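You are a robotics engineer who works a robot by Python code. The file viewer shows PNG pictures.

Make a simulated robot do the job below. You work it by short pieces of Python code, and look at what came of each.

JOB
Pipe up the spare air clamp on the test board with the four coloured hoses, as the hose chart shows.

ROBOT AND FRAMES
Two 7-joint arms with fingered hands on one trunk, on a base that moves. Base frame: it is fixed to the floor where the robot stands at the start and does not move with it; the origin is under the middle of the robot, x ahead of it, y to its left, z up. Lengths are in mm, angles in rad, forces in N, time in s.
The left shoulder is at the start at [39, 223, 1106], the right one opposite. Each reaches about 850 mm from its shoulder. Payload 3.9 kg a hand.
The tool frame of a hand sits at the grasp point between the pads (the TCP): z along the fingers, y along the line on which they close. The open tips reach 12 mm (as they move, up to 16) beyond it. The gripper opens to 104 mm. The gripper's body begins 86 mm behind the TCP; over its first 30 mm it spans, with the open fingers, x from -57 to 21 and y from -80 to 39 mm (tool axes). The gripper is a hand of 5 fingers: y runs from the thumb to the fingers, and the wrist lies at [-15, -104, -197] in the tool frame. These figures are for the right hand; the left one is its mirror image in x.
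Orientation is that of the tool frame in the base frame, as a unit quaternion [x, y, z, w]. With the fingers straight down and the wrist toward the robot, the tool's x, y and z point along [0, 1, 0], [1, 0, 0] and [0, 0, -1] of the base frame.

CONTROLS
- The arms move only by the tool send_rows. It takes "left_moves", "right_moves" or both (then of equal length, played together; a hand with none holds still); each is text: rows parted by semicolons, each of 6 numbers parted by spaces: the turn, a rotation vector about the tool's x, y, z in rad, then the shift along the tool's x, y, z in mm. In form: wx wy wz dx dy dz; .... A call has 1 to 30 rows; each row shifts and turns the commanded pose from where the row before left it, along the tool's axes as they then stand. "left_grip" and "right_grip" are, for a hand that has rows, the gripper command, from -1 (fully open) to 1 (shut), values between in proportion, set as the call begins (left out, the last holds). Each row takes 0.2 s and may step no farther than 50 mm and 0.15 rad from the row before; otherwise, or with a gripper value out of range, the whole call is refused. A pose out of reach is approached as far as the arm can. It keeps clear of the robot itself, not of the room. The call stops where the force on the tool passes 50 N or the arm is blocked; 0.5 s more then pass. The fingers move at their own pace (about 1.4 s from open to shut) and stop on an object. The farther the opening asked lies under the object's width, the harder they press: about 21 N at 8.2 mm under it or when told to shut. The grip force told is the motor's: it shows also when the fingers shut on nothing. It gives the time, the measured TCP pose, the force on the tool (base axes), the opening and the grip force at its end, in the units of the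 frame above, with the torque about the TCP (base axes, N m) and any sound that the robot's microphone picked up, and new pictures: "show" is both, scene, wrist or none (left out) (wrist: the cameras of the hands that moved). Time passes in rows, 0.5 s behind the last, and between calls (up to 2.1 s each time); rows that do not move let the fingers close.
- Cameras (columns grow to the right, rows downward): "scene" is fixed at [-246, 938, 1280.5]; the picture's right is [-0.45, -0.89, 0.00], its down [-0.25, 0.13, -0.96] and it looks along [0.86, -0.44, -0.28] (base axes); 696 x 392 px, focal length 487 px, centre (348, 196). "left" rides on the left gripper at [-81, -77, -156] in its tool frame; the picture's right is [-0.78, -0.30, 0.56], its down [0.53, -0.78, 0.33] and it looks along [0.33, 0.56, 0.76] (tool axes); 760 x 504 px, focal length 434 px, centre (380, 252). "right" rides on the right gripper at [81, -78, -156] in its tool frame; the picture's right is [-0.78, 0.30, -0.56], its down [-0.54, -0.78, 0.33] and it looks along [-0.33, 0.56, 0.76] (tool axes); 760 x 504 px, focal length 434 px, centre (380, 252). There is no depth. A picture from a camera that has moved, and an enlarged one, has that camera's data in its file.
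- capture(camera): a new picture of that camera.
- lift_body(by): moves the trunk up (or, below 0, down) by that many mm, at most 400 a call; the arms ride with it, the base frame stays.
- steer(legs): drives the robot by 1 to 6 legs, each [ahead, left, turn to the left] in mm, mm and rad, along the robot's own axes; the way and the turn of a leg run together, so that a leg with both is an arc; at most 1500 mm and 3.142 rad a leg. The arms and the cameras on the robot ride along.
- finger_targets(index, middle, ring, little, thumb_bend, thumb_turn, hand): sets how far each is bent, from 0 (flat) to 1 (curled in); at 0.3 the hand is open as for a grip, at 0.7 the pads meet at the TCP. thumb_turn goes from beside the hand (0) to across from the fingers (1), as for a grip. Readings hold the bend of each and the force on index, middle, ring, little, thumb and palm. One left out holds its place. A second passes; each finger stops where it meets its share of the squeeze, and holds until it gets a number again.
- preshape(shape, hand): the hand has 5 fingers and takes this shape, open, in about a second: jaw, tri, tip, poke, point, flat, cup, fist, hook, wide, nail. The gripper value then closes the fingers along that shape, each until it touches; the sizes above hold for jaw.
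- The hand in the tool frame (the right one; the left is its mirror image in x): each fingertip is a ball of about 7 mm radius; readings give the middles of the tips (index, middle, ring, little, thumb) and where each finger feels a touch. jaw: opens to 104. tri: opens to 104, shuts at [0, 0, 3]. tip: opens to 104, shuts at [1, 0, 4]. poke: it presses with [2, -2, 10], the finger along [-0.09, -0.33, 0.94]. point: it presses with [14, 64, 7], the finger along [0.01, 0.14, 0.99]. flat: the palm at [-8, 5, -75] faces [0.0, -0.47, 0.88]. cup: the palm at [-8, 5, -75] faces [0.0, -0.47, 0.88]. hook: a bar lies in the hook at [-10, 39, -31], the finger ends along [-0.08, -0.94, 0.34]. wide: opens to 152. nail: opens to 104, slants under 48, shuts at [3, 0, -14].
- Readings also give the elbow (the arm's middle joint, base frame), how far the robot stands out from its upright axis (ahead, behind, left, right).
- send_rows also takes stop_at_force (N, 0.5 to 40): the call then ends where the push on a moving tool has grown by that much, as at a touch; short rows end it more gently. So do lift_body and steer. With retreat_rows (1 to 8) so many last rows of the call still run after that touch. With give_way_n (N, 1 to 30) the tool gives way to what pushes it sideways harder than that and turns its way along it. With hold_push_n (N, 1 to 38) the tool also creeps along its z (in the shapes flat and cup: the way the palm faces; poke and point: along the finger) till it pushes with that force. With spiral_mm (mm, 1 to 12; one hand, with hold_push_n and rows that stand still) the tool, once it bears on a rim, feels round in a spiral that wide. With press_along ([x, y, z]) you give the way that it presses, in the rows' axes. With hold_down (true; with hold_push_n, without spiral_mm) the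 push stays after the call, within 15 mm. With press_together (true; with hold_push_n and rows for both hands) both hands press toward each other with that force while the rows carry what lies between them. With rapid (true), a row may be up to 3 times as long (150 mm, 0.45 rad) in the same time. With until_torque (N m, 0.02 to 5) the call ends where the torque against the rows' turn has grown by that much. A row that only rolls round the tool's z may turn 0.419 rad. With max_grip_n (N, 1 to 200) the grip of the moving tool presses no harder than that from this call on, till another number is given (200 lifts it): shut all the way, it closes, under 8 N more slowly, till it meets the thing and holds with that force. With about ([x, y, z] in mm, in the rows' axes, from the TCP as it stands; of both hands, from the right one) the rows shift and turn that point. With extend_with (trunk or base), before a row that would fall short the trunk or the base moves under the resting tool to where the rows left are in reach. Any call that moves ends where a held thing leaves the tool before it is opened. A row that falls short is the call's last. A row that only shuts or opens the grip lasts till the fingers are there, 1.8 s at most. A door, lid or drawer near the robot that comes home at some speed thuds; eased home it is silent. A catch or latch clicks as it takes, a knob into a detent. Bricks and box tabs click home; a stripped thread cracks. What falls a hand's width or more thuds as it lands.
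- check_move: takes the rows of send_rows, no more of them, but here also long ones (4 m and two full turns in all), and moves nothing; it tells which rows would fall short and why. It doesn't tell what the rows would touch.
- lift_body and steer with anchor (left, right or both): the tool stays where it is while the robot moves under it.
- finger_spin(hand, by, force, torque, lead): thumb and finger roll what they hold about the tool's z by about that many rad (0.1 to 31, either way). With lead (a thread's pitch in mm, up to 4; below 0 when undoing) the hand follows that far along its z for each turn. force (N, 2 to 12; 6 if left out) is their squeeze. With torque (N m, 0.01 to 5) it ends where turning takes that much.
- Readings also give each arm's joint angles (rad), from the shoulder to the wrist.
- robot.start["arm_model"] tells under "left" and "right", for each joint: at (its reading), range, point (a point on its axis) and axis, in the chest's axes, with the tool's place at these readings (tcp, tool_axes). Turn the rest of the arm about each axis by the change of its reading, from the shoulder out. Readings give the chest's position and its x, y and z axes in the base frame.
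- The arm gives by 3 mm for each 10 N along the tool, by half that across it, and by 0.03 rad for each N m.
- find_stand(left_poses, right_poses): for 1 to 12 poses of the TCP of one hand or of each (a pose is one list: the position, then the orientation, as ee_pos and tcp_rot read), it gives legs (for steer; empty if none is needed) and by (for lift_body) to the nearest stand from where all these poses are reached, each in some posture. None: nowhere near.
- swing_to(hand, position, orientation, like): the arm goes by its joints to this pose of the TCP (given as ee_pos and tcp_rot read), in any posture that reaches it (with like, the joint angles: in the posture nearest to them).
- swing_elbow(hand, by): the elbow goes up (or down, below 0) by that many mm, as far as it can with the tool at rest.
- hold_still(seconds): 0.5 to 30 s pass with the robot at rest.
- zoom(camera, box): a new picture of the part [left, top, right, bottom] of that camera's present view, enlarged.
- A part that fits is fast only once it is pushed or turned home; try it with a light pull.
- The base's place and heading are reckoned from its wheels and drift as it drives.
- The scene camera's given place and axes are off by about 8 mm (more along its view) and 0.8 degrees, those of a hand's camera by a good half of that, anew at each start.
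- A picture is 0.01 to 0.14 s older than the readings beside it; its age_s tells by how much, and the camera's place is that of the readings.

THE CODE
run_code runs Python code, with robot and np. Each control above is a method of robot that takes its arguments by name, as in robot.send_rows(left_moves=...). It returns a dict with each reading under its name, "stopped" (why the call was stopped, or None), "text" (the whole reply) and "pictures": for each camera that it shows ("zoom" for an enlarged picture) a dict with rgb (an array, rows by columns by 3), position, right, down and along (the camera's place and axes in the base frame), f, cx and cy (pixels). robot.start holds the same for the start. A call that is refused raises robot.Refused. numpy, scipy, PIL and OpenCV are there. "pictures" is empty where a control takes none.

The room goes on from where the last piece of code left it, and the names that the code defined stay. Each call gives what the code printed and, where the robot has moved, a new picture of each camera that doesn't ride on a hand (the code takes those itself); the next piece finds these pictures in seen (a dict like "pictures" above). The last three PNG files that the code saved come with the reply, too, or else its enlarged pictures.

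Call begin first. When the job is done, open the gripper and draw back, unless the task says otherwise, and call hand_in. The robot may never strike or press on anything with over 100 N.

Request:
begin()

```text
The code runs in /workdir/runs/start0.
time: 0.0
left_ee_pos: [379.9, 428.1, 1124.6]
left_tcp_rot: [0.707, 0.707, 0.0, 0.0]
left_force: [-0.3, 0.8, 0.2]
left_wrist_torque: [0.02, 0.02, 0.02]
left_gripper_width: 103.5
left_grip_force: 0.1
left_shape: jaw
left_bend: [0.3, 0.3, 0.3, 0.3, 0.3, 0.97]
left_finger forces: [0.0, 0.0, 0.0, 0.0, 0.0, 0.0]
left_fingertips: [[-6.4, 58.2, 4.1], [10.7, 59.0, 3.4], [27.6, 59.6, 0.0], [43.1, 56.3, -19.0], [0.5, -59.6, 2.0]]
left_joint angles: [0.394, 1.712, 0.358, 1.948, 1.693, -1.524, 0.426]
left_elbow: [41.3, 545.0, 1163.1]
right_ee_pos: [436.6, 1.2, 1186.1]
right_tcp_rot: [0.707, 0.707, 0.0, -0.001]
right_force: [1.1, 0.0, -0.3]
right_wrist_torque: [0.0, 0.0, -0.01]
right_gripper_width: 103.8
right_grip_force: 0.0
right_shape: jaw
right_bend: [0.3, 0.3, 0.3, 0.3, 0.3, 0.97]
right_finger forces: [0.0, 0.0, 0.0, 0.1, 0.0, 0.0]
right_fingertips: [[6.3, 58.3, 3.4], [-11.1, 59.2, 4.6], [-28.2, 59.6, 0.4], [-44.0, 57.2, -19.7], [0.7, -59.0, 2.0]]
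right_joint angles: [2.251, 0.297, -1.344, 1.663, -1.614, 1.782, -1.787]
right_elbow: [300.5, -299.1, 1284.1]
trunk travel left (down, up): [-225.0, 166.0]
robot x, y, heading: [0.5, -0.3, 0.002]
stands out: [512.0, 405.0, 617.0, 363.0]
chest position: [-0.7, 2.2, 1109.2]
chest axes: [[0.9949, -0.0002, -0.1007], [0.0, 1.0, -0.0019], [0.1007, 0.0019, 0.9949]]
at 0 s; pictures: scene
```

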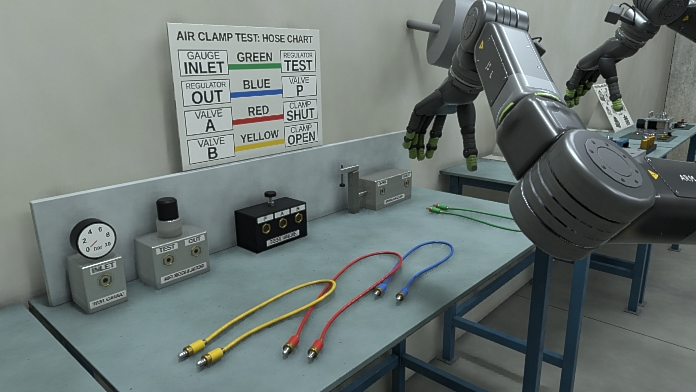

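```python
import pprint
print(robot.start.keys())
pprint.pprint(robot.start['arm_model'])
from PIL import Image
def save(p,name): Image.fromarray(p['rgb']).save(name)
for k,v in robot.start['pictures'].items(): print(k,{a:b for a,b in v.items() if a!='rgb'})
a=robot.capture(camera='left'); b=robot.capture(camera='right')
print(a['text'])
save(a['pictures']['left'],'l.png'); save(b['pictures']['right'],'r.png')
z=robot.zoom(camera='scene',box=[150,10,340,180]); save(z['pictures']['zoom'],'z.png')
```

```text
dict_keys(['stopped', 'text', 'time', 'left_ee_pos', 'left_tcp_rot', 'left_force', 'left_wrist_torque', 'left_gripper_width', 'left_grip_force', 'left_shape', 'left_bend', 'left_finger forces', 'left_fingertips', 'left_joint angles', 'left_elbow', 'right_ee_pos', 'right_tcp_rot', 'right_force', 'right_wrist_torque', 'right_gripper_width', 'right_grip_force', 'right_shape', 'right_bend', 'right_finger forces', 'right_fingertips', 'right_joint angles', 'right_elbow', 'trunk travel left (down, up)', 'robot x, y, heading', 'stands out', 'chest position', 'chest axes', 'pictures', 'arm_model'])
{'left': {'at': [0.39427,
                 1.71199,
                 0.35727,
                 1.94814,
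                 1.69384,
                 -1.52437,
                 0.42534],
          'axis': [[0.0002, -1.0, -0.0019],
                   [0.9231, -0.0006, 0.3846],
                   [0.0543, -0.9898, -0.1318],
                   [0.6796, 0.1334, -0.7214],
                   [-0.7002, 0.4116, -0.5834],
                   [-0.3008, -0.9111, -0.2818],
                   [-0.6793, -0.0027, 0.7339]],
          'point': [[39.3, 151.4, 0.9],
                    [39.3, 220.9, 1.0],
                    [34.0, 318.2, 13.9],
                    [36.1, 544.2, 57.8],
                    [108.3, 522.4, 121.7],
                    [252.2, 437.8, 241.7],
                    [289.6, 437.9, 201.3]],
          'range': [[-1.15192, 2.96706],
                    [-0.40143, 2.56563],
                    [-2.56563, 2.56563],
                    [0.03491, 2.51327],
                    [-2.86234, 2.86234],
                    [-2.00713, 2.00713],
                    [-3.00197, 3.00197]],
          'slides': [False, False, False, False, False, False, False],
          'tcp': [376.1, 423.3, 55.9],
          'tool_axes': [[-0.0022, 1.0, 0.0016],
                        [0.9949, 0.0021, 0.1009],
                        [0.1009, 0.0018, -0.9949]]},
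 'right': {'at': [2.25165,
                  0.2974,
                  -1.34321,
                  1.66365,
                  -1.61356,
                  1.78285,
                  -1.78687],
           'axis': [[0.0002, -1.0, -0.0019],
                    [0.6299, 0.0016, -0.7767],
                    [0.7427, -0.294, 0.6017],
                    [-0.6649, -0.2171, 0.7146],
                    [0.0103, 0.954, 0.2995],
                    [-0.7177, 0.2156, -0.6621],
                    [0.6785, 0.0027, -0.7346]],
           'point': [[39.4, -155.7, 0.3],
                     [39.4, -225.2, 0.1],
                     [112.4, -254.1, 59.3],
                     [284.3, -302.9, 204.4],
                     [300.2, -214.7, 246.0],
                     [302.3, -18.5, 307.6],
                     [339.6, -18.4, 267.2]],
           'range': [[-1.15192, 2.96706],
                     [-0.40143, 2.56563],
                     [-2.56563, 2.56563],
                     [0.03491, 2.51327],
                     [-2.86234, 2.86234],
                     [-2.00713, 2.00713],
                     [-3.00197, 3.00197]],
           'slides': [False, False, False, False, False, False, False],
           'tcp': [425.9, -2.9, 121.8],
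           'tool_axes': [[-0.0009, 1.0, 0.0029],
                         [0.995, 0.0006, 0.0998],
                         [0.0998, 0.003, -0.995]]}}
scene {'position': array([-246. ,  938. , 1280.5]), 'right': array([-0.4544, -0.8908,  0.    ]), 'down': array([-0.2465,  0.1257, -0.961 ]), 'along': array([ 0.856 , -0.4366, -0.2767]), 'f': 486.8, 'cx': 348.0, 'cy': 196.0, 'age_s': 0.027}
right {'position': array([ 359.2,   83.6, 1342.6]), 'right': array([ 0.2961, -0.7762,  0.5567]), 'down': array([-0.7769, -0.5347, -0.3324]), 'along': array([ 0.5557, -0.3341, -0.7613]), 'f': 434.1, 'cx': 380.0, 'cy': 252.0, 'age_s': 0.046}
left {'position': array([ 302.6,  347.7, 1280. ]), 'right': array([-0.295 , -0.7778, -0.5548]), 'down': array([-0.7777,  0.5328, -0.3333]), 'along': array([ 0.5549,  0.3331, -0.7623]), 'f': 434.1, 'cx': 380.0, 'cy': 252.0, 'age_s': 0.047}
taken
at 0 s; pictures: l.png, r.png, z.png
```

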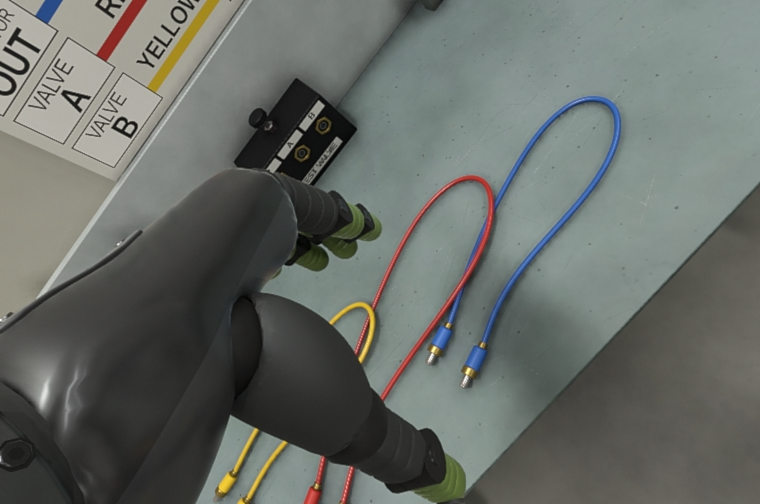

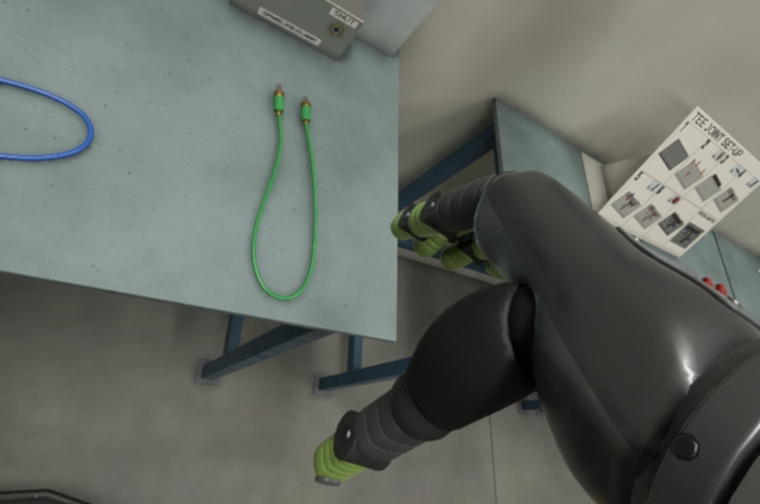

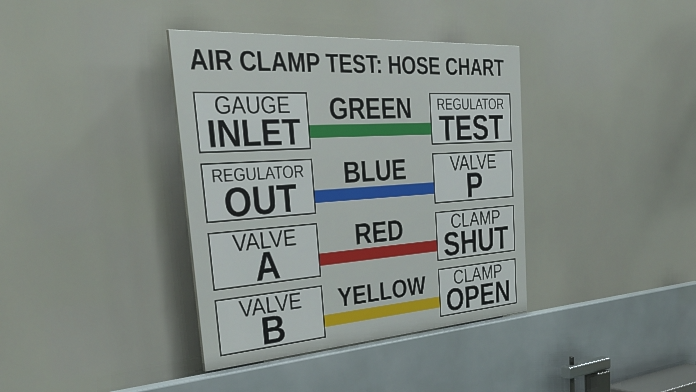

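```python
z=robot.zoom(camera='scene',box=[50,190,230,320]); save(z['pictures']['zoom'],'z1.png')
z=robot.zoom(camera='scene',box=[220,150,430,270]); save(z['pictures']['zoom'],'z2.png')
z=robot.zoom(camera='scene',box=[160,230,470,390]); save(z['pictures']['zoom'],'z3.png')
print({a:b for a,b in z['pictures']['zoom'].items() if a!='rgb'})
```

```text
{'position': array([-246. ,  938. , 1280.5]), 'right': array([-0.4544, -0.8908,  0.    ]), 'down': array([-0.2465,  0.1257, -0.961 ]), 'along': array([ 0.856 , -0.4366, -0.2767]), 'f': 1092.9, 'cx': 422.1, 'cy': -48.1, 'age_s': 0.027}
at 0 s; pictures: z1.png, z2.png, z3.png
```

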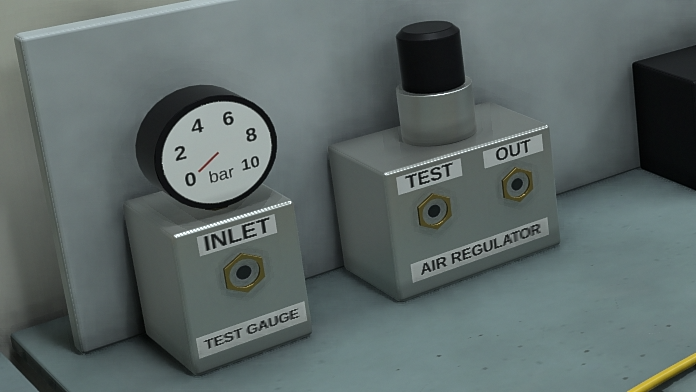

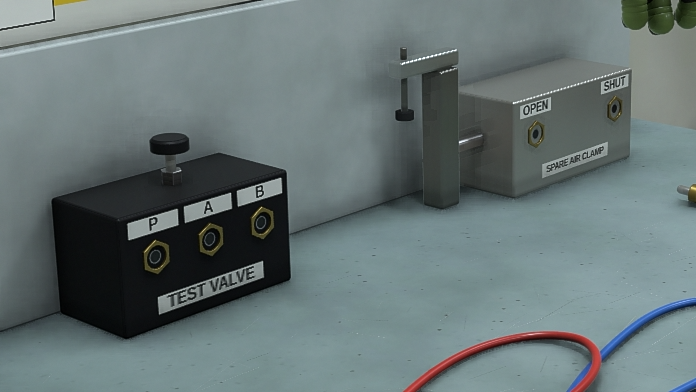

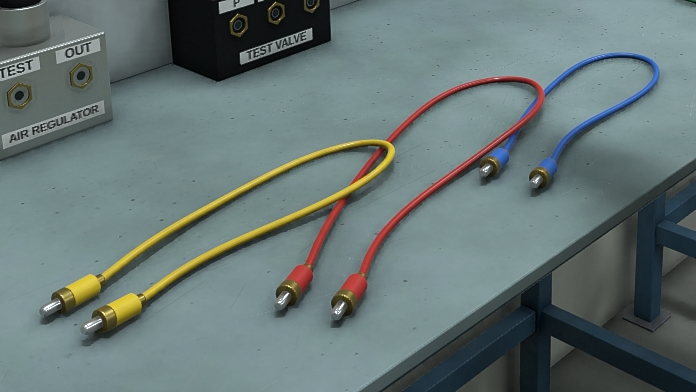

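```python
from scipy.spatial.transform import Rotation as Rot
np.set_printoptions(precision=3,suppress=True,linewidth=160)
def ray(p,u,v):
    d=p['along']+p['right']*(u-p['cx'])/p['f']+p['down']*(v-p['cy'])/p['f']
    return np.array(p['position'],float),d/np.linalg.norm(d)
def tri(*obs):
    A=np.zeros((3,3));b=np.zeros(3);rs=[]
    for p,u,v in obs:
        o,d=ray(p,u,v);M=np.eye(3)-np.outer(d,d);A+=M;b+=M@o;rs.append((o,M))
    x=np.linalg.solve(A,b)
    return x,[round(float(np.linalg.norm(M@(x-o))),1) for o,M in rs]
def onz(p,u,v,z):
    o,d=ray(p,u,v);return o+d*(z-o[2])/d[2]
def proj(p,X):
    d=np.array(X,float)-p['position'];w=d@p['along']
    return np.array([p['cx']+p['f']*(d@p['right'])/w,p['cy']+p['f']*(d@p['down'])/w])
S=robot.start['pictures']['scene'];L0=a['pictures']['left'];R0=b['pictures']['right']
print('A',tri((S,283,223),(L0,302,152)))
print('B',tri((S,299,218),(L0,323,125)))
print('blue1',tri((S,376,294),(L0,431,362)))
print('blue2',tri((S,398,300),(L0,465,386)))
print('SHUT',tri((S,408,183),(R0,336,30)))
print('green',tri((S,429,210),(R0,279,87)))
for n,(u,v) in dict(c1=(28,304),c2=(110,391),e1=(330,388),e2=(520,262),y1=(181,357),y2=(200,366),r1=(284,353),r2=(310,358),g1=(87,315),g2=(128,302),rg1=(158,290),rg2=(210,271),v1=(258,253),v2=(307,236),cl1=(377,211),cl2=(412,198)).items(): print(n,onz(S,u,v,850))
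for u,v in [(0,271),(396,341),(399,55)]: print(onz(R0,u,v,850))
for u,v in [(760,183),(470,490)]: print(onz(L0,u,v,850))
```

```text
A (array([814.31 , 574.756, 895.827]), [2.9, 2.9])
B (array([831.141, 526.824, 895.938]), [2.7, 2.7])
blue1 (array([452.841, 522.682, 858.472]), [1.1, 1.1])
blue2 (array([415.136, 498.435, 858.107]), [1.5, 1.5])
SHUT (array([992.191,  95.305, 896.593]), [1.6, 1.6])
green (array([856.848, 113.3  , 850.512]), [4.6, 4.6])
c1 [ 720.629 1093.413  850.   ]
c2 [391.252 970.058 850.   ]
e1 [263.183 705.537 850.   ]
e2 [454.267 161.284 850.   ]
y1 [427.672 873.242 850.   ]
y2 [392.45 852.31 850.  ]
r1 [367.671 733.297 850.   ]
r2 [338.174 703.279 850.   ]
g1 [628.573 998.36  850.   ]
g2 [646.688 932.11  850.   ]
rg1 [672.014 877.798 850.   ]
rg2 [713.635 771.068 850.   ]
v1 [761.769 653.537 850.   ]
v2 [811.918 512.85  850.   ]
cl1 [908.329 255.25  850.   ]
cl2 [973.868  89.423 850.   ]
[461.567 209.156 850.   ]
[ 607.246 -204.029  850.   ]
[1133.482  -21.814  850.   ]
[453.833 192.086 850.   ]
[329.922 535.898 850.   ]
at 0 s; pictures: none, as the robot has not moved
```

```python
r=robot.preshape(shape='tip',hand='right'); print(r['right_fingertips'],r['right_bend'],r['right_gripper_width'])
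p=robot.capture(camera='right')['pictures']['right']; save(p,'a.png')
for g in (0.0,0.4,0.7):
    r=robot.send_rows(right_moves='0 0 0 0 0 0',right_grip=g); print(g,r['right_fingertips'],r['right_bend'],r['right_gripper_width'])
p=robot.capture(camera='right')['pictures']['right']; save(p,'b.png')
r=robot.preshape(shape='tri',hand='left'); print(r['left_fingertips'],r['left_bend'],r['left_gripper_width'])
for g in (0.0,0.4,0.7):
    r=robot.send_rows(left_moves='0 0 0 0 0 0',left_grip=g); print(g,r['left_fingertips'],r['left_bend'],r['left_gripper_width'])
p=robot.capture(camera='left')['pictures']['left']; save(p,'c.png')
print(r['text'])
```

```text
[[-0.4, 58.0, 2.5], [-9.0, -2.3, -42.9], [-25.3, -8.3, -50.3], [-36.5, -9.6, -56.1], [0.7, -59.0, 2.0]] [0.31, 0.9, 0.92, 0.92, 0.3, 0.97] 103.6
0.0 [[0.0, 32.7, 4.6], [-8.5, -4.0, -47.2], [-25.7, -6.2, -54.6], [-36.1, -9.6, -62.2], [-0.1, -34.1, 3.0]] [0.5, 0.93, 0.95, 0.96, 0.5, 1.0] 51.6
0.4 [[0.4, 22.1, 4.9], [-8.5, -4.0, -47.2], [-25.7, -6.2, -54.6], [-36.0, -7.9, -61.8], [-0.2, -22.8, 3.2]] [0.58, 0.93, 0.95, 0.96, 0.58, 1.0] 30.9
0.7 [[-0.2, 14.4, 3.7], [-8.5, -4.0, -47.2], [-25.1, -7.0, -56.4], [-36.0, -7.9, -61.8], [0.4, -15.8, 2.4]] [0.64, 0.93, 0.95, 0.96, 0.64, 1.0] 15.3
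[[-8.4, 56.9, 3.1], [9.8, 59.4, 4.0], [25.5, -7.6, -52.6], [35.9, -9.1, -56.2], [0.5, -59.6, 2.0]] [0.31, 0.3, 0.94, 0.93, 0.3, 0.97] 102.0
0.0 [[-8.6, 32.5, 5.1], [8.6, 33.1, 4.1], [25.2, -8.3, -54.5], [37.4, -8.5, -61.4], [0.0, -34.3, 3.1]] [0.5, 0.5, 0.95, 0.96, 0.51, 1.0] 51.3
0.4 [[-9.2, 21.5, 4.7], [9.1, 23.4, 4.2], [25.2, -8.3, -54.5], [35.3, -8.4, -61.0], [-0.4, -23.1, 3.6]] [0.58, 0.58, 0.95, 0.96, 0.59, 1.0] 29.3
0.7 [[-7.9, 9.1, 2.2], [9.0, 10.5, 2.1], [25.1, -6.9, -57.8], [36.2, -7.7, -63.6], [-0.6, -7.1, -0.4]] [0.7, 0.69, 0.97, 0.98, 0.65, 1.0] 15.4
time: 11.8
left_ee_pos: [378.7, 426.0, 1125.3]
left_tcp_rot: [0.707, 0.707, -0.001, 0.001]
left_force: [0.6, 0.2, 0.2]
left_mean force: [0.05, -0.11, 0.06]
left_wrist_torque: [0.04, 0.02, 0.01]
left_gripper_width: 15.4
left_grip_force: 0.1
left_shape: tri
left_bend: [0.7, 0.69, 0.97, 0.98, 0.65, 1.0]
left_finger forces: [0.0, 0.1, 0.1, 0.0, 0.0, 0.0]
left_fingertips: [[-7.9, 9.1, 2.2], [9.0, 10.5, 2.1], [25.1, -6.9, -57.8], [36.2, -7.7, -63.6], [-0.6, -7.1, -0.4]]
left_joint angles: [0.394, 1.717, 0.36, 1.95, 1.7, -1.524, 0.428]
left_elbow: [38.4, 548.0, 1165.1]
right_ee_pos: [436.6, 0.5, 1187.4]
right_tcp_rot: [0.707, 0.707, 0.0, 0.0]
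right_force: [0.2, -0.3, 0.4]
right_mean force: [-0.09, -0.1, -0.14]
right_wrist_torque: [-0.03, 0.0, 0.01]
right_gripper_width: 15.4
right_grip_force: 0.1
right_shape: tip
right_bend: [0.64, 0.93, 0.95, 0.96, 0.64, 1.0]
right_finger forces: [0.0, 0.0, 0.0, 0.1, 0.0, 0.1]
right_fingertips: [[-0.2, 14.4, 3.7], [-8.5, -4.0, -47.2], [-25.0, -7.4, -54.5], [-36.0, -7.9, -61.8], [0.3, -16.3, 2.7]]
right_joint angles: [2.253, 0.3, -1.342, 1.665, -1.613, 1.785, -1.787]
right_elbow: [300.6, -301.3, 1285.3]
left joints allow a turn about the tool's z of: [2.269, -2.443]
trunk travel left (down, up): [-225.0, 166.0]
robot x, y, heading: [0.5, -0.3, 0.002]
stands out: [478.0, 405.0, 617.0, 364.0]
chest position: [-0.7, 2.2, 1109.2]
chest axes: [[0.9949, -0.0002, -0.1006], [0.0, 1.0, -0.0019], [0.1006, 0.0019, 0.9949]]
at 12 s; pictures: scene, a.png, b.png, c.png
```

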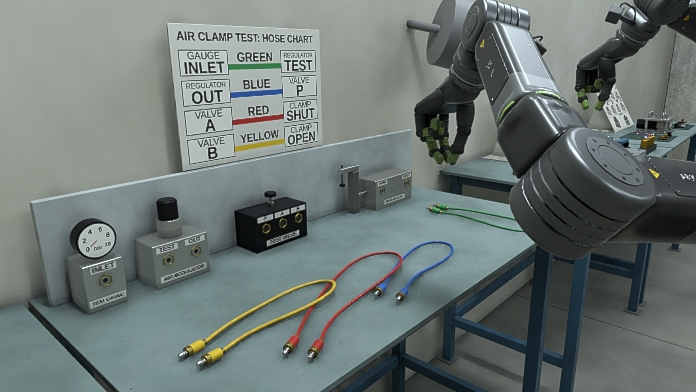

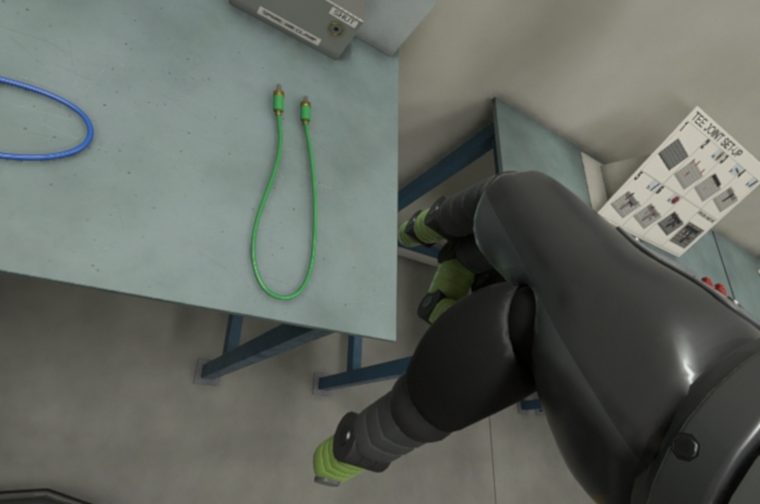

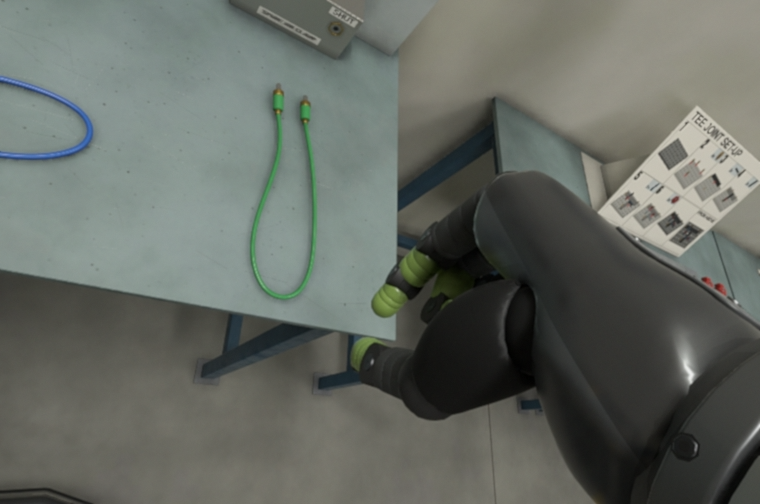

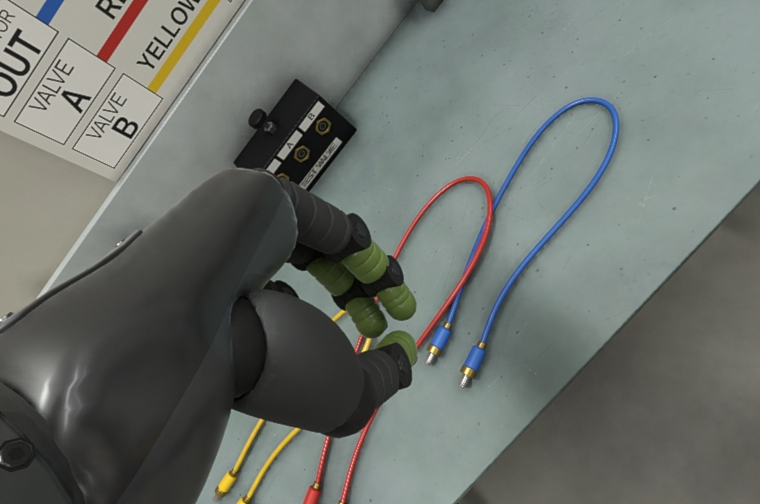

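```python
from scipy.optimize import least_squares
AM=robot.start['arm_model']
last=r
def upd(r):
    global last
    if 'left_ee_pos' in r: last=r
    return r
def pose(h,r=None):
    r=r or last
    return np.array(r[h+'_ee_pos'],float),Rot.from_quat(r[h+'_tcp_rot']).as_matrix()
def chest(r=None):
    r=r or last
    return np.array(r['chest position'],float),np.array(r['chest axes'],float).T
def fk(h,q,C=None,pts=False):
    m=AM[h];R=np.eye(3);t=np.zeros(3);P=[]
    for i in range(7):
        ax=np.array(m['axis'][i]);pt=np.array(m['point'][i])
        P.append(R@pt+t)
        Ri=Rot.from_rotvec(ax/np.linalg.norm(ax)*(q[i]-m['at'][i])).as_matrix()
        t=R@(pt-Ri@pt)+t;R=R@Ri
    p=R@np.array(m['tcp'])+t;Rt=R@np.array(m['tool_axes']).T
    cp,cR=C or chest()
    if pts: return cp+cR@p,cR@Rt,[cp+cR@x for x in P]
    return cp+cR@p,cR@Rt
for h in ('left','right'):
    p,R=fk(h,last[h+'_joint angles']);print(p,pose(h)[0],R.round(3))
z=robot.zoom(camera='left',box=[400,300,520,400]); save(z['pictures']['zoom'],'z1.png'); Z1=z['pictures']['zoom']
z=robot.zoom(camera='left',box=[230,70,370,190]); save(z['pictures']['zoom'],'z2.png'); Z2=z['pictures']['zoom']
z=robot.zoom(camera='right',box=[230,0,380,140]); save(z['pictures']['zoom'],'z3.png'); Z3=z['pictures']['zoom']
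for Z in (Z1,Z2,Z3): print({a:b for a,b in Z.items() if a!='rgb'})
for zz in (0,200,300,400): print(onz(R0,30,490,zz),onz(R0,205,375,zz),onz(R0,320,385,zz))
```

```text
[ 378.199  423.968 1127.636] [ 378.7  426.  1125.3] [[-0.001  1.     0.   ]
 [ 1.     0.001 -0.   ]
 [-0.     0.    -1.   ]]
[ 435.014   -1.744 1188.416] [ 436.6    0.5 1187.4] [[ 0.001  1.     0.   ]
 [ 1.    -0.001  0.001]
 [ 0.001  0.    -1.   ]]
{'position': array([ 302.6,  346.2, 1280.3]), 'right': array([-0.294, -0.779, -0.553]), 'down': array([-0.779,  0.531, -0.334]), 'along': array([ 0.554,  0.333, -0.763]), 'f': 2187.8, 'cx': -23.2, 'cy': -241.9, 'age_s': 0.029}
{'position': array([ 302.6,  346.2, 1280.3]), 'right': array([-0.294, -0.779, -0.553]), 'down': array([-0.779,  0.531, -0.334]), 'along': array([ 0.554,  0.333, -0.763]), 'f': 1823.1, 'cx': 716.0, 'cy': 764.4, 'age_s': 0.029}
{'position': array([ 358.2,   82. , 1342.5]), 'right': array([ 0.298, -0.775,  0.558]), 'down': array([-0.777, -0.536, -0.33 ]), 'along': array([ 0.555, -0.335, -0.761]), 'f': 1562.7, 'cx': 650.0, 'cy': 907.2, 'age_s': 0.028}
[254.118  82.22    0.   ] [ 627.994 -131.101    0.   ] [ 754.44  -474.296    0.   ]
[269.771  82.425 200.   ] [587.953 -99.118 200.   ] [ 695.563 -391.189  200.   ]
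[277.598  82.528 300.   ] [567.933 -83.127 300.   ] [ 666.125 -349.636  300.   ]
[285.425  82.631 400.   ] [547.912 -67.135 400.   ] [ 636.686 -308.082  400.   ]
at 12 s; pictures: z1.png, z2.png, z3.png
```

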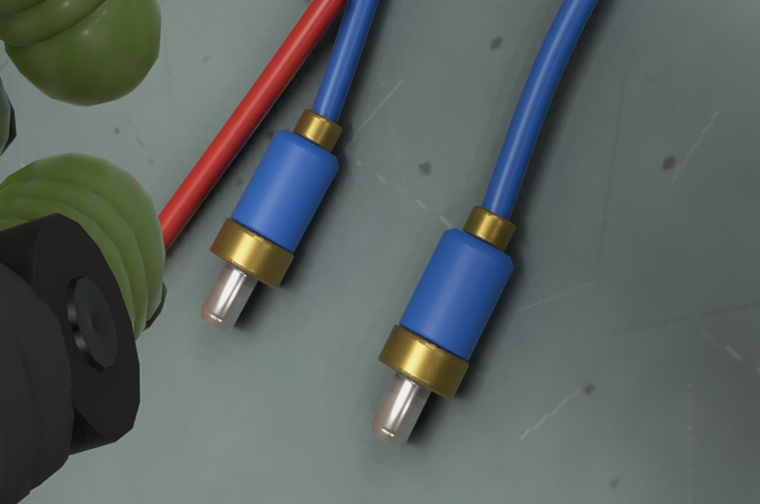

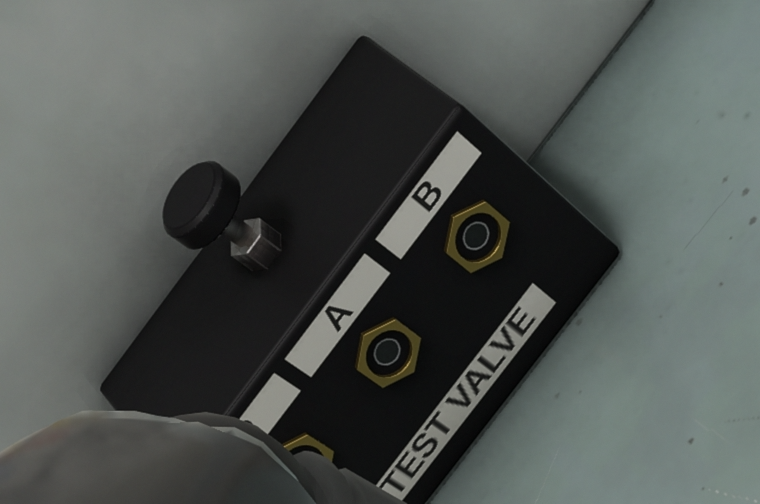

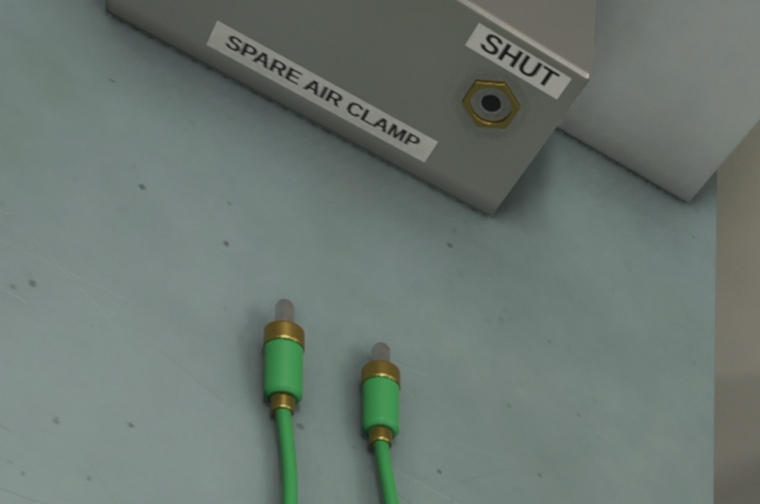

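```python
P=lambda u,v: onz(Z1,u,v,858.5)
tip=P(390,441);col0=P(419,380);col1=P(434,345);b1=P(480,245);f1=P(495,215)
print([round(float(np.linalg.norm(x-tip)),1) for x in (col0,col1,b1,f1)])
def wid(a,b,X): return np.hypot(a[0]-b[0],a[1]-b[1])*((X-Z1['position'])@Z1['along'])/Z1['f']
print(wid((420,285),(492,318),col1),wid((383,346),(462,383),col1),wid((383,398),(419,414),tip),wid((491,180),(519,188),f1))
th=np.radians(20.8);U=np.array([np.cos(th),np.sin(th),0]);W=np.array([-np.sin(th),np.cos(th),0]);K=np.array([0,0,1.])
def toolR(h,d,tilt=0.0):
    # d: direction in which the plug's nose points; index side toward the nose; tilt leans the fingers toward the nose
    d=np.array(d,float);d/=np.linalg.norm(d);up=K-d*(d@K);up/=np.linalg.norm(up)
    z=-up*np.cos(tilt)+d*np.sin(tilt);xi=d*np.cos(tilt)+up*np.sin(tilt)
    x=xi if h=='right' else -xi
    return np.column_stack([x,np.cross(z,x),z])
def ik(h,p,R,q0,C=None,wq=0.5):
    lo,hi=np.array(AM[h]['range']).T
    def f(q):
        a,B=fk(h,q,C);return np.r_[a-p,300*Rot.from_matrix(B@R.T).as_rotvec(),wq*(q-q0)]
    s=least_squares(f,np.clip(q0,lo+.06,hi-.06),bounds=(lo+.05,hi-.05));return s.x,np.linalg.norm(s.fun[:6])
rng=np.random.default_rng(0)
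def iks(h,p,R,C=None,n=12):
    lo,hi=np.array(AM[h]['range']).T;out=[]
    for i in range(n):
        q,e=ik(h,p,R,rng.uniform(lo*.7,hi*.7),C)
        if e<2: out.append(q)
    return out
Q=lambda R: Rot.from_matrix(R).as_quat().tolist()
for h in ('right','left'):
  for w in (675,250,-263):
    p=U*935+W*w+K*896
    res=robot.find_stand(**{h+'_poses':[list(p)+Q(toolR(h,U,0.2)),list(p-U*60+K*40)+Q(toolR(h,U,0.2))]})
    print(h,w,res['text'])
```

```text
[13.3, 20.8, 42.6, 49.3]
15.768507297472825 17.367818344367215 7.814932681908189 5.824108244725893
right 675 legs: [[150.0, 525.0, 0.0], [0.0, 0.0, 1.571]]
by: 0.0
right 250 legs: [[300.0, 450.0, 0.0], [0.0, 0.0, 0.262]]
by: 0.0
right -263 legs: [[300.0, 225.0, 0.0], [0.0, 0.0, 0.262]]
by: 0.0
left 675 legs: [[300.0, 225.0, 0.0]]
by: 0.0
left 250 legs: [[225.0, 75.0, 0.0]]
by: -100.0
left -263 legs: [[300.0, -75.0, 0.0], [0.0, 0.0, -0.524]]
by: -100.0
at 12 s; pictures: scene
```

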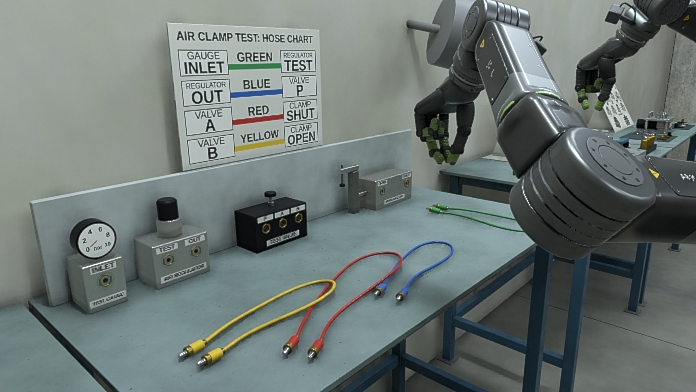

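```python
def rows_to(p0,R0_,p1,R1,step=40,astep=0.12,nmin=1):
    rv=Rot.from_matrix(R0_.T@R1).as_rotvec()
    n=int(max(nmin,np.ceil(np.linalg.norm(p1-p0)/step),np.ceil(np.linalg.norm(rv)/astep)))
    rows=[];R=R0_.copy()
    for i in range(n):
        rows.append(np.r_[rv/n,R.T@(p1-p0)/n]);R=R@Rot.from_rotvec(rv/n).as_matrix()
    return rows
def txt(rows): return '; '.join(' '.join('%.5f'%x for x in r) for r in rows)
def brief(h,r=None):
    r=r or last
    print(h,'t',r['time'],'pos',r[h+'_ee_pos'],'F',r[h+'_force'],'w',r[h+'_gripper_width'],'g',r[h+'_grip_force'],'ff',r[h+'_finger forces'],'q',r[h+'_joint angles'],'stop:',r['stopped'])
def move(h,p=None,R=None,step=40,astep=0.12,grip=None,nmin=1,quiet=False,**kw):
    p0,R0_=pose(h)
    p=p0 if p is None else np.array(p,float);R=R0_ if R is None else R
    rows=rows_to(p0,R0_,p,R,step,astep,nmin)
    for i in range(0,len(rows),30):
        a={h+'_moves':txt(rows[i:i+30])}
        if grip is not None:a[h+'_grip']=grip
        r=upd(robot.send_rows(**a,**kw))
        if r['stopped']:break
    if not quiet or r['stopped']: brief(h)
    return r
move('left',pose('left')[0]+[0,0,90])
r=upd(robot.steer(legs=[[0,0,0.361]]));print(r['robot x, y, heading'],r['chest position'],r['chest axes'])
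for i in range(2):
    r=upd(robot.lift_body(by=-100));print(r['stopped'],r['chest position'],r['chest axes'],r['trunk travel left (down, up)'],r['stands out']);brief('left');brief('right')
```

```text
left t 12.9 pos [380.2, 426.6, 1216.4] F [-0.9, 0.8, 0.0] w 14.2 g 0.1 ff [0.1, 0.0, 0.0, 0.0, 0.0, 0.0] q [0.274, 2.002, 0.482, 1.705, 1.946, -1.494, 0.323] stop: None
[1.0, -0.4, 0.369] [-0.9, 1.0, 1110.4] [[0.9271, 0.3609, -0.1008], [-0.3629, 0.9318, -0.0015], [0.0934, 0.038, 0.9949]]
None [39.5, 16.9, 1002.1] [[0.9027, 0.3508, -0.249], [-0.3626, 0.9319, -0.0017], [0.2315, 0.0918, 0.9685]] [-125.0, 266.0] [476.0, 440.0, 597.0, 359.0]
left t 16.4 pos [198.1, 534.4, 1117.9] F [-0.5, 0.4, -0.5] w 14.2 g 0.1 ff [0.0, 0.0, 0.0, 0.0, 0.0, 0.0] q [0.595, 1.967, 0.445, 1.756, 1.963, -1.609, 0.344] stop: None
right t 16.4 pos [405.1, 158.5, 1089.2] F [0.0, 0.6, 0.9] w 15.4 g 0.0 ff [0.0, 0.0, 0.1, 0.1, 0.0, 0.0] q [2.377, 0.278, -1.192, 1.744, -1.6, 1.934, -1.698] stop: None
None [92.9, 38.6, 881.4] [[0.8319, 0.3229, -0.4514], [-0.3626, 0.9319, -0.0017], [0.4201, 0.1651, 0.8923]] [-25.0, 366.0] [477.0, 462.0, 597.0, 352.0]
left t 18.2 pos [197.9, 533.7, 1017.4] F [0.0, -0.2, 0.8] w 14.2 g 0.0 ff [0.1, 0.1, 0.1, 0.0, 0.1, 0.0] q [0.956, 1.96, 0.476, 1.751, 2.011, -1.782, 0.353] stop: None
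right t 18.2 pos [404.2, 157.4, 987.3] F [0.6, 0.0, -0.2] w 15.4 g 0.1 ff [0.0, 0.1, 0.0, 0.0, 0.0, 0.0] q [2.69, 0.253, -1.115, 1.773, -1.464, 2.018, -1.597] stop: None
at 18 s; pictures: scene
```

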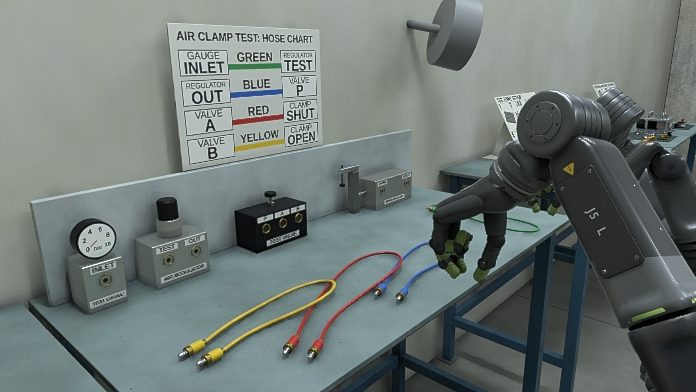

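```python
r=upd(robot.lift_body(by=200));print(r['chest position'],r['trunk travel left (down, up)']);brief('left');brief('right')
def chest_model(xy,yaw,lift):
    f=np.interp(-lift,[0,100,200],[-1,42,100]);z=np.interp(-lift,[0,100,200],[1110,1002,881]);pit=np.interp(-lift,[0,100,200],[.101,.252,.468])
    Rz=Rot.from_euler('z',yaw).as_matrix()
    return np.array([xy[0],xy[1],0])+Rz@np.array([f,2,z]),Rz@Rot.from_euler('y',pit).as_matrix()
ex=np.array([1.,0,0])
import time
t0=time.time()
for lift in (0,-100):
  for u0 in (170,):
    C=chest_model((u0,0),0,lift)
    for w in (-500,-400,-300,-200,-100,0):
        p=np.array([945,w,896.]);R=toolR('right',ex,0.2)
        lo,hi=np.array(AM['right']['range']).T
        best=None
        for i in range(5):
            q,e=ik('right',p,R,rng.uniform(lo*.6,hi*.6),C,wq=0.05)
            if best is None or e<best[1]:best=(q,e)
        q,e=best
        print(lift,u0,w,round(e,1),q.round(2),fk('right',q,C,True)[2][3].round(0))
print(time.time()-t0)
```

```text
[-1.6, 1.2, 1109.2] [-225.0, 166.0]
left t 21.3 pos [200.9, 535.7, 1214.7] F [0.4, -0.9, -0.5] w 14.2 g 0.1 ff [0.0, 0.0, 0.1, 0.1, 0.1, 0.1] q [0.328, 2.046, 0.386, 1.709, 1.991, -1.44, 0.304] stop: None
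right t 21.3 pos [405.8, 158.6, 1185.6] F [-0.8, -0.7, -0.1] w 15.4 g 0.1 ff [0.0, 0.0, 0.0, 0.1, 0.0, 0.0] q [2.208, 0.286, -1.283, 1.663, -1.656, 1.84, -1.792] stop: None
0 170 -500 60.8 [ 1.61  0.31 -1.36  0.13  0.73 -1.17  1.58] [ 526. -306. 1092.]
0 170 -400 45.7 [ 1.58  0.09  0.37  0.13 -0.99 -1.27  1.58] [ 534. -259. 1094.]
0 170 -300 42.7 [ 1.6   0.01 -0.93  0.13  0.26 -1.39  1.77] [ 536. -211. 1094.]
0 170 -200 51.5 [ 1.6  -0.13 -0.98  0.13  0.29 -1.46  1.89] [ 531. -164. 1095.]
0 170 -100 71.6 [ 1.62 -0.26 -1.3   0.13  0.6  -1.5   2.02] [ 520. -121. 1095.]
0 170 0 101.9 [ 1.63 -0.35 -1.57  0.18  0.89 -1.52  2.15] [ 509.  -92. 1095.]
-100 170 -500 31.6 [ 1.92  0.31 -0.81  0.13  0.19 -1.37  1.42] [ 564. -308. 1037.]
-100 170 -400 16.5 [ 1.95  0.17 -1.22  0.13  0.58 -1.48  1.56] [ 573. -260. 1039.]
-100 170 -300 13.7 [ 1.94  0.01 -1.08  0.13  0.43 -1.59  1.67] [ 575. -209. 1040.]
-100 170 -200 23.2 [ 1.96 -0.13 -1.44  0.13  0.8  -1.64  1.81] [ 569. -160. 1039.]
-100 170 -100 44.3 [ 1.97 -0.28 -1.62  0.13  0.99 -1.68  1.94] [ 557. -114. 1037.]
-100 170 0 76.7 [ 1.97 -0.35 -1.57  0.23  0.98 -1.72  2.1 ] [ 548.  -92. 1037.]
6.3663880825042725
at 21 s; pictures: scene
```

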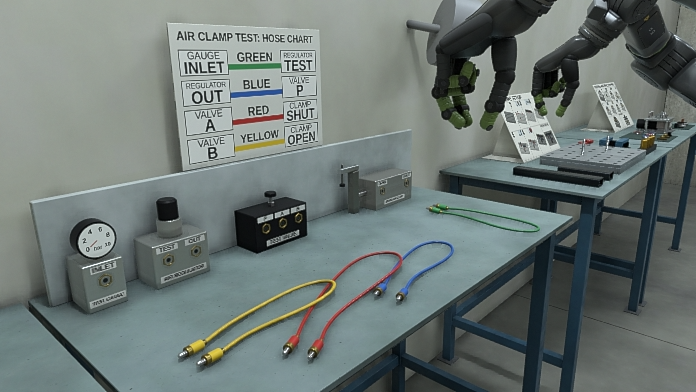

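```python
def camrel(h):
    r=robot.capture(camera=h);p=r['pictures'][h];tp,tR=pose(h)
    return tR.T@(p['position']-tp),tR.T@np.column_stack([p['right'],p['down'],p['along']])
CAM={h:camrel(h) for h in ('left','right')};print(CAM)
def aim(h,p,X,R=None,uv=(0,0)):
    R=pose(h)[1] if R is None else R
    c,Rc=CAM[h]
    for i in range(5):
        a=R@Rc@np.array([uv[0],uv[1],1.]);a/=np.linalg.norm(a);d=np.array(X,float)-(p+R@c);d/=np.linalg.norm(d)
        ax=np.cross(a,d);s=np.linalg.norm(ax)
        if s>1e-9:R=Rot.from_rotvec(ax/s*np.arctan2(s,a@d)).as_matrix()@R
    return R
def check(h,p,R):
    p0,R0_=pose(h);return robot.check_move(**{h+'_moves':txt(rows_to(p0,R0_,np.array(p,float),R,60,0.2)[:30])})['text']
p=U*300+W*560+K*1100
R=aim('left',p,U*330+W*100+K*300,uv=(0.3,-0.1))
print(R,check('left',p,R))
```

```text
{'left': (array([ -79.888,  -78.258, -155.776]), array([[-0.777,  0.535,  0.333],
       [-0.296, -0.776,  0.557],
       [ 0.556,  0.335,  0.761]])), 'right': (array([  80.774,  -75.226, -157.973]), array([[-0.777, -0.534, -0.334],
       [ 0.297, -0.778,  0.554],
       [-0.555,  0.331,  0.763]]))}
[[-0.212  0.916 -0.342]
 [ 0.861  0.009 -0.508]
 [-0.462 -0.402 -0.79 ]] every row is in reach
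left fingertips at the last pose, as now bent (base frame): [[93.0, 621.0, 1096.0], [90.0, 635.0, 1088.0], [87.0, 679.0, 1136.0], [86.0, 692.0, 1137.0], [64.0, 628.0, 1106.0]]
at 21 s; pictures: scene
```

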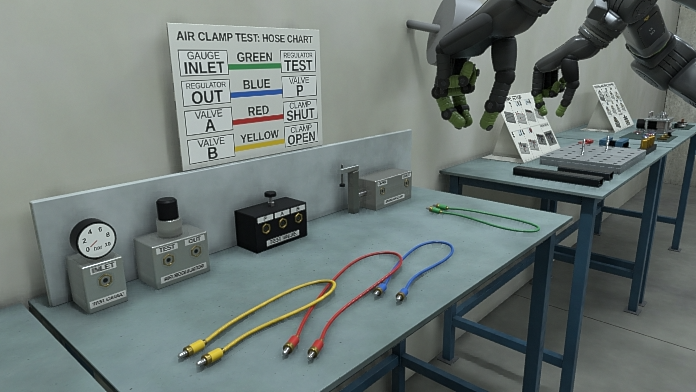

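```python
move('left',p,R)
def cap(h,name=None):
    p=robot.capture(camera=h)['pictures'][h];p['tp'],p['tR']=pose(h if h!='scene' else 'left');p['h']=h
    if name:save(p,name)
    return p
B1=cap('left','a.png')
```

```text
left t 23.1 pos [80.1, 628.3, 1101.6] F [-0.7, 1.4, 0.8] w 14.2 g 0.1 ff [0.0, 0.1, 0.0, 0.1, 0.0, 0.0] q [0.082, 1.836, 0.255, 1.098, 2.25, -1.939, -0.314] stop: None
at 23 s; pictures: scene, a.png
```

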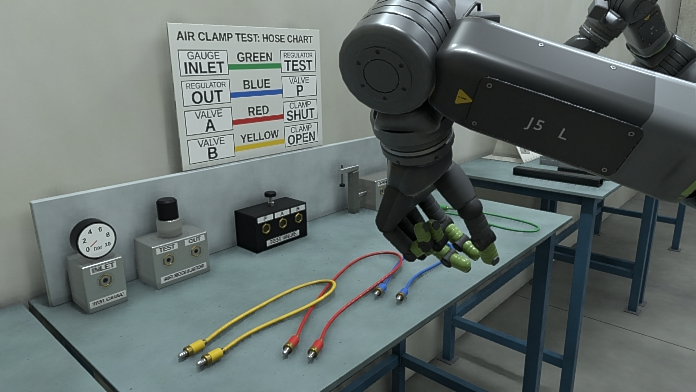

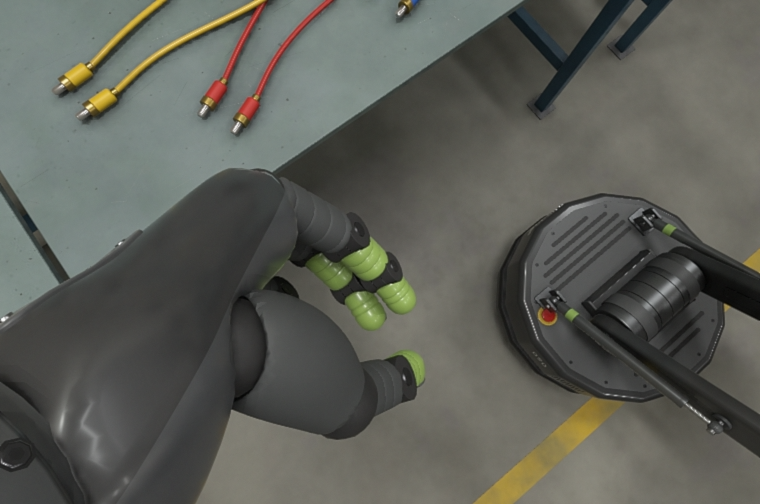

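```python
uw=lambda X: np.array([X@U,X@W,X[2]])
for u,v in [(500,290),(520,235),(560,205),(610,195),(680,212),(724,310),(700,370),(640,402),(580,395),(530,365)]:
    print(u,v,uw(onz(B1,u,v,100)).round(0),uw(onz(B1,u,v,250)).round(0))
print('legs',uw(onz(B1,540,110,0)),uw(onz(B1,620,50,0)),uw(onz(R0,205,375,0)))
print('edge',uw(onz(B1,280,168,850)),uw(onz(B1,520,5,850)),uw(onz(B1,0,172,850)),uw(onz(B1,68,280,850)))
S1=seen['scene'];print('scene legs',[uw(onz(S,u,v,0)) for u,v in [(632,311),(450,362)]], uw(onz(S,400,345,800)))
p=U*200+W*620+K*1050
R=aim('left',p,U*200+W*0+K*800,uv=(0.4,-0.1))
print(check('left',p,R))
```

```text
500 290 [176. 186. 100.] [192. 234. 250.]
520 235 [259.  36. 100.] [264. 103. 250.]
560 205 [ 254. -118.  100.] [260. -32. 250.]
610 195 [ 186. -258.  100.] [ 200. -154.  250.]
680 212 [  20. -388.  100.] [  55. -268.  250.]
724 310 [-258. -279.  100.] [-188. -173.  250.]
700 370 [-328. -104.  100.] [-249.  -20.  250.]
640 402 [-283.   86.  100.] [-210.  147.  250.]
580 395 [-169.  202.  100.] [-110.  248.  250.]
530 365 [-27. 256. 100.] [ 14. 295. 250.]
legs [ 532.758 -347.201    0.   ] [ 532.074 -723.962    0.   ] [ 540.51  -345.561    0.   ]
edge [500.54  528.837 850.   ] [496.764 181.081 850.   ] [673.586 763.518 850.   ] [531.14  766.443 850.   ]
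scene legs [array([  532.508, -1718.585,     0.   ]), array([1006.771, -694.385,    0.   ])] [531.682 357.268 800.   ]
left hand would fall short: row 2, 3 (row 2: joint 5, 6 at its end (1 is at the shoulder); short by 4.0 mm and 0.017 rad; no clear posture reaches the last pose from here; it does with the base 71.0 mm ahead and 71.0 to the left; it does with the tool turned by [0.506, -0.052, -0.087] rad about the base axes; with extend_with the robot looks for a place from which the rows are in reach)
left fingertips at the last pose, as now bent (base frame): [[-20.0, 643.0, 1053.0], [-21.0, 652.0, 1038.0], [-33.0, 713.0, 1058.0], [-33.0, 724.0, 1052.0], [-50.0, 651.0, 1052.0]]
at 23 s; pictures: scene
```

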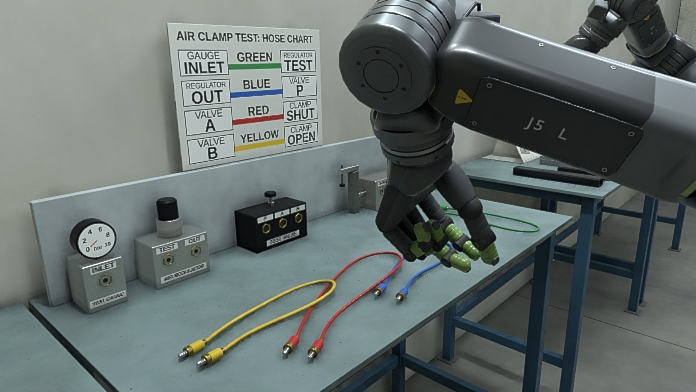

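```python
p=U*330+W*640+K*1100
R=aim('left',p,U*100+W*0+K*850,uv=(0.6,0.1))
t=check('left',p,R);print(t)
if t.startswith('every'):
    move('left',p,R);B2=cap('left','a.png')
```

```text
left hand would fall short: row 2, 3 (row 2: joint 5, 6 at its end (1 is at the shoulder); short by 25.0 mm and 0.157 rad; no clear posture reaches the last pose from here; it does with the base 141.0 mm ahead and 141.0 to the left; with extend_with the robot looks for a place from which the rows are in reach)
left fingertips at the last pose, as now bent (base frame): [[95.0, 708.0, 1100.0], [92.0, 717.0, 1086.0], [82.0, 777.0, 1107.0], [80.0, 789.0, 1102.0], [65.0, 716.0, 1104.0]]
at 23 s; pictures: scene
```

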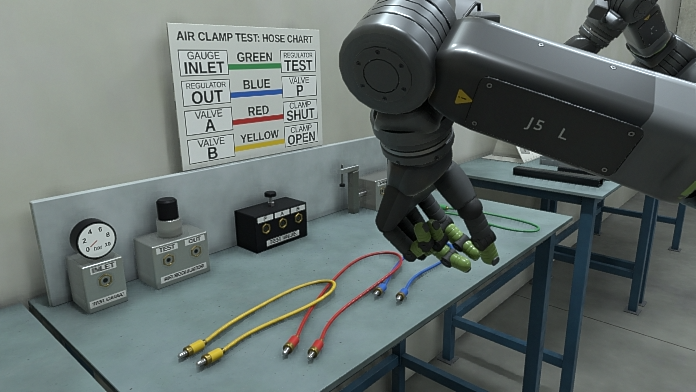

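```python
def viewq(h,cpos,X,px=(560,200),q0=None,wq=30,wp=0.5):
    lo,hi=np.array(AM[h]['range']).T;q0=np.array(last[h+'_joint angles']) if q0 is None else q0;c,Rc=CAM[h]
    a=np.array([(px[0]-380)/434.,(px[1]-252)/434.,1]);a/=np.linalg.norm(a)
    def f(q):
        p,R=fk(h,q);cp=p+R@c;d=X-cp;d/=np.linalg.norm(d)
        return np.r_[wp*(cp-cpos),600*(R@Rc@a-d),wq*(q-q0)]
    s=least_squares(f,np.clip(q0,lo+.16,hi-.16),bounds=(lo+.15,hi-.15));q=s.x
    p,R=fk(h,q);return q,p,R,p+R@c
q,p,R,cp=viewq('left',U*400+W*650+K*1150,U*100+K*850,px=(640,250))
print(q,uw(p),uw(cp),R)
t=check('left',p,R);print(t)
if t.startswith('every') and p[2]>980:
    move('left',p,R);B2=cap('left','a.png')
```

```text
[-0.318  1.843 -0.031  1.094  2.712 -1.857 -0.183] [281.93  511.681 986.368] [ 360.941  596.737 1138.997] [[-0.556  0.745 -0.369]
 [ 0.463 -0.092 -0.882]
 [-0.691 -0.661 -0.294]]
every row is in reach
left fingertips at the last pose, as now bent (base frame): [[94.0, 572.0, 981.0], [86.0, 579.0, 969.0], [82.0, 641.0, 990.0], [78.0, 652.0, 985.0], [68.0, 579.0, 996.0]]
left t 24.8 pos [81.4, 580.0, 984.6] F [0.1, 0.9, 0.3] w 14.2 g 0.1 ff [0.0, 0.0, 0.1, 0.1, 0.1, 0.1] q [-0.319, 1.735, 0.168, 1.105, 2.555, -1.915, -0.065] stop: None
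at 25 s; pictures: scene, a.png
```

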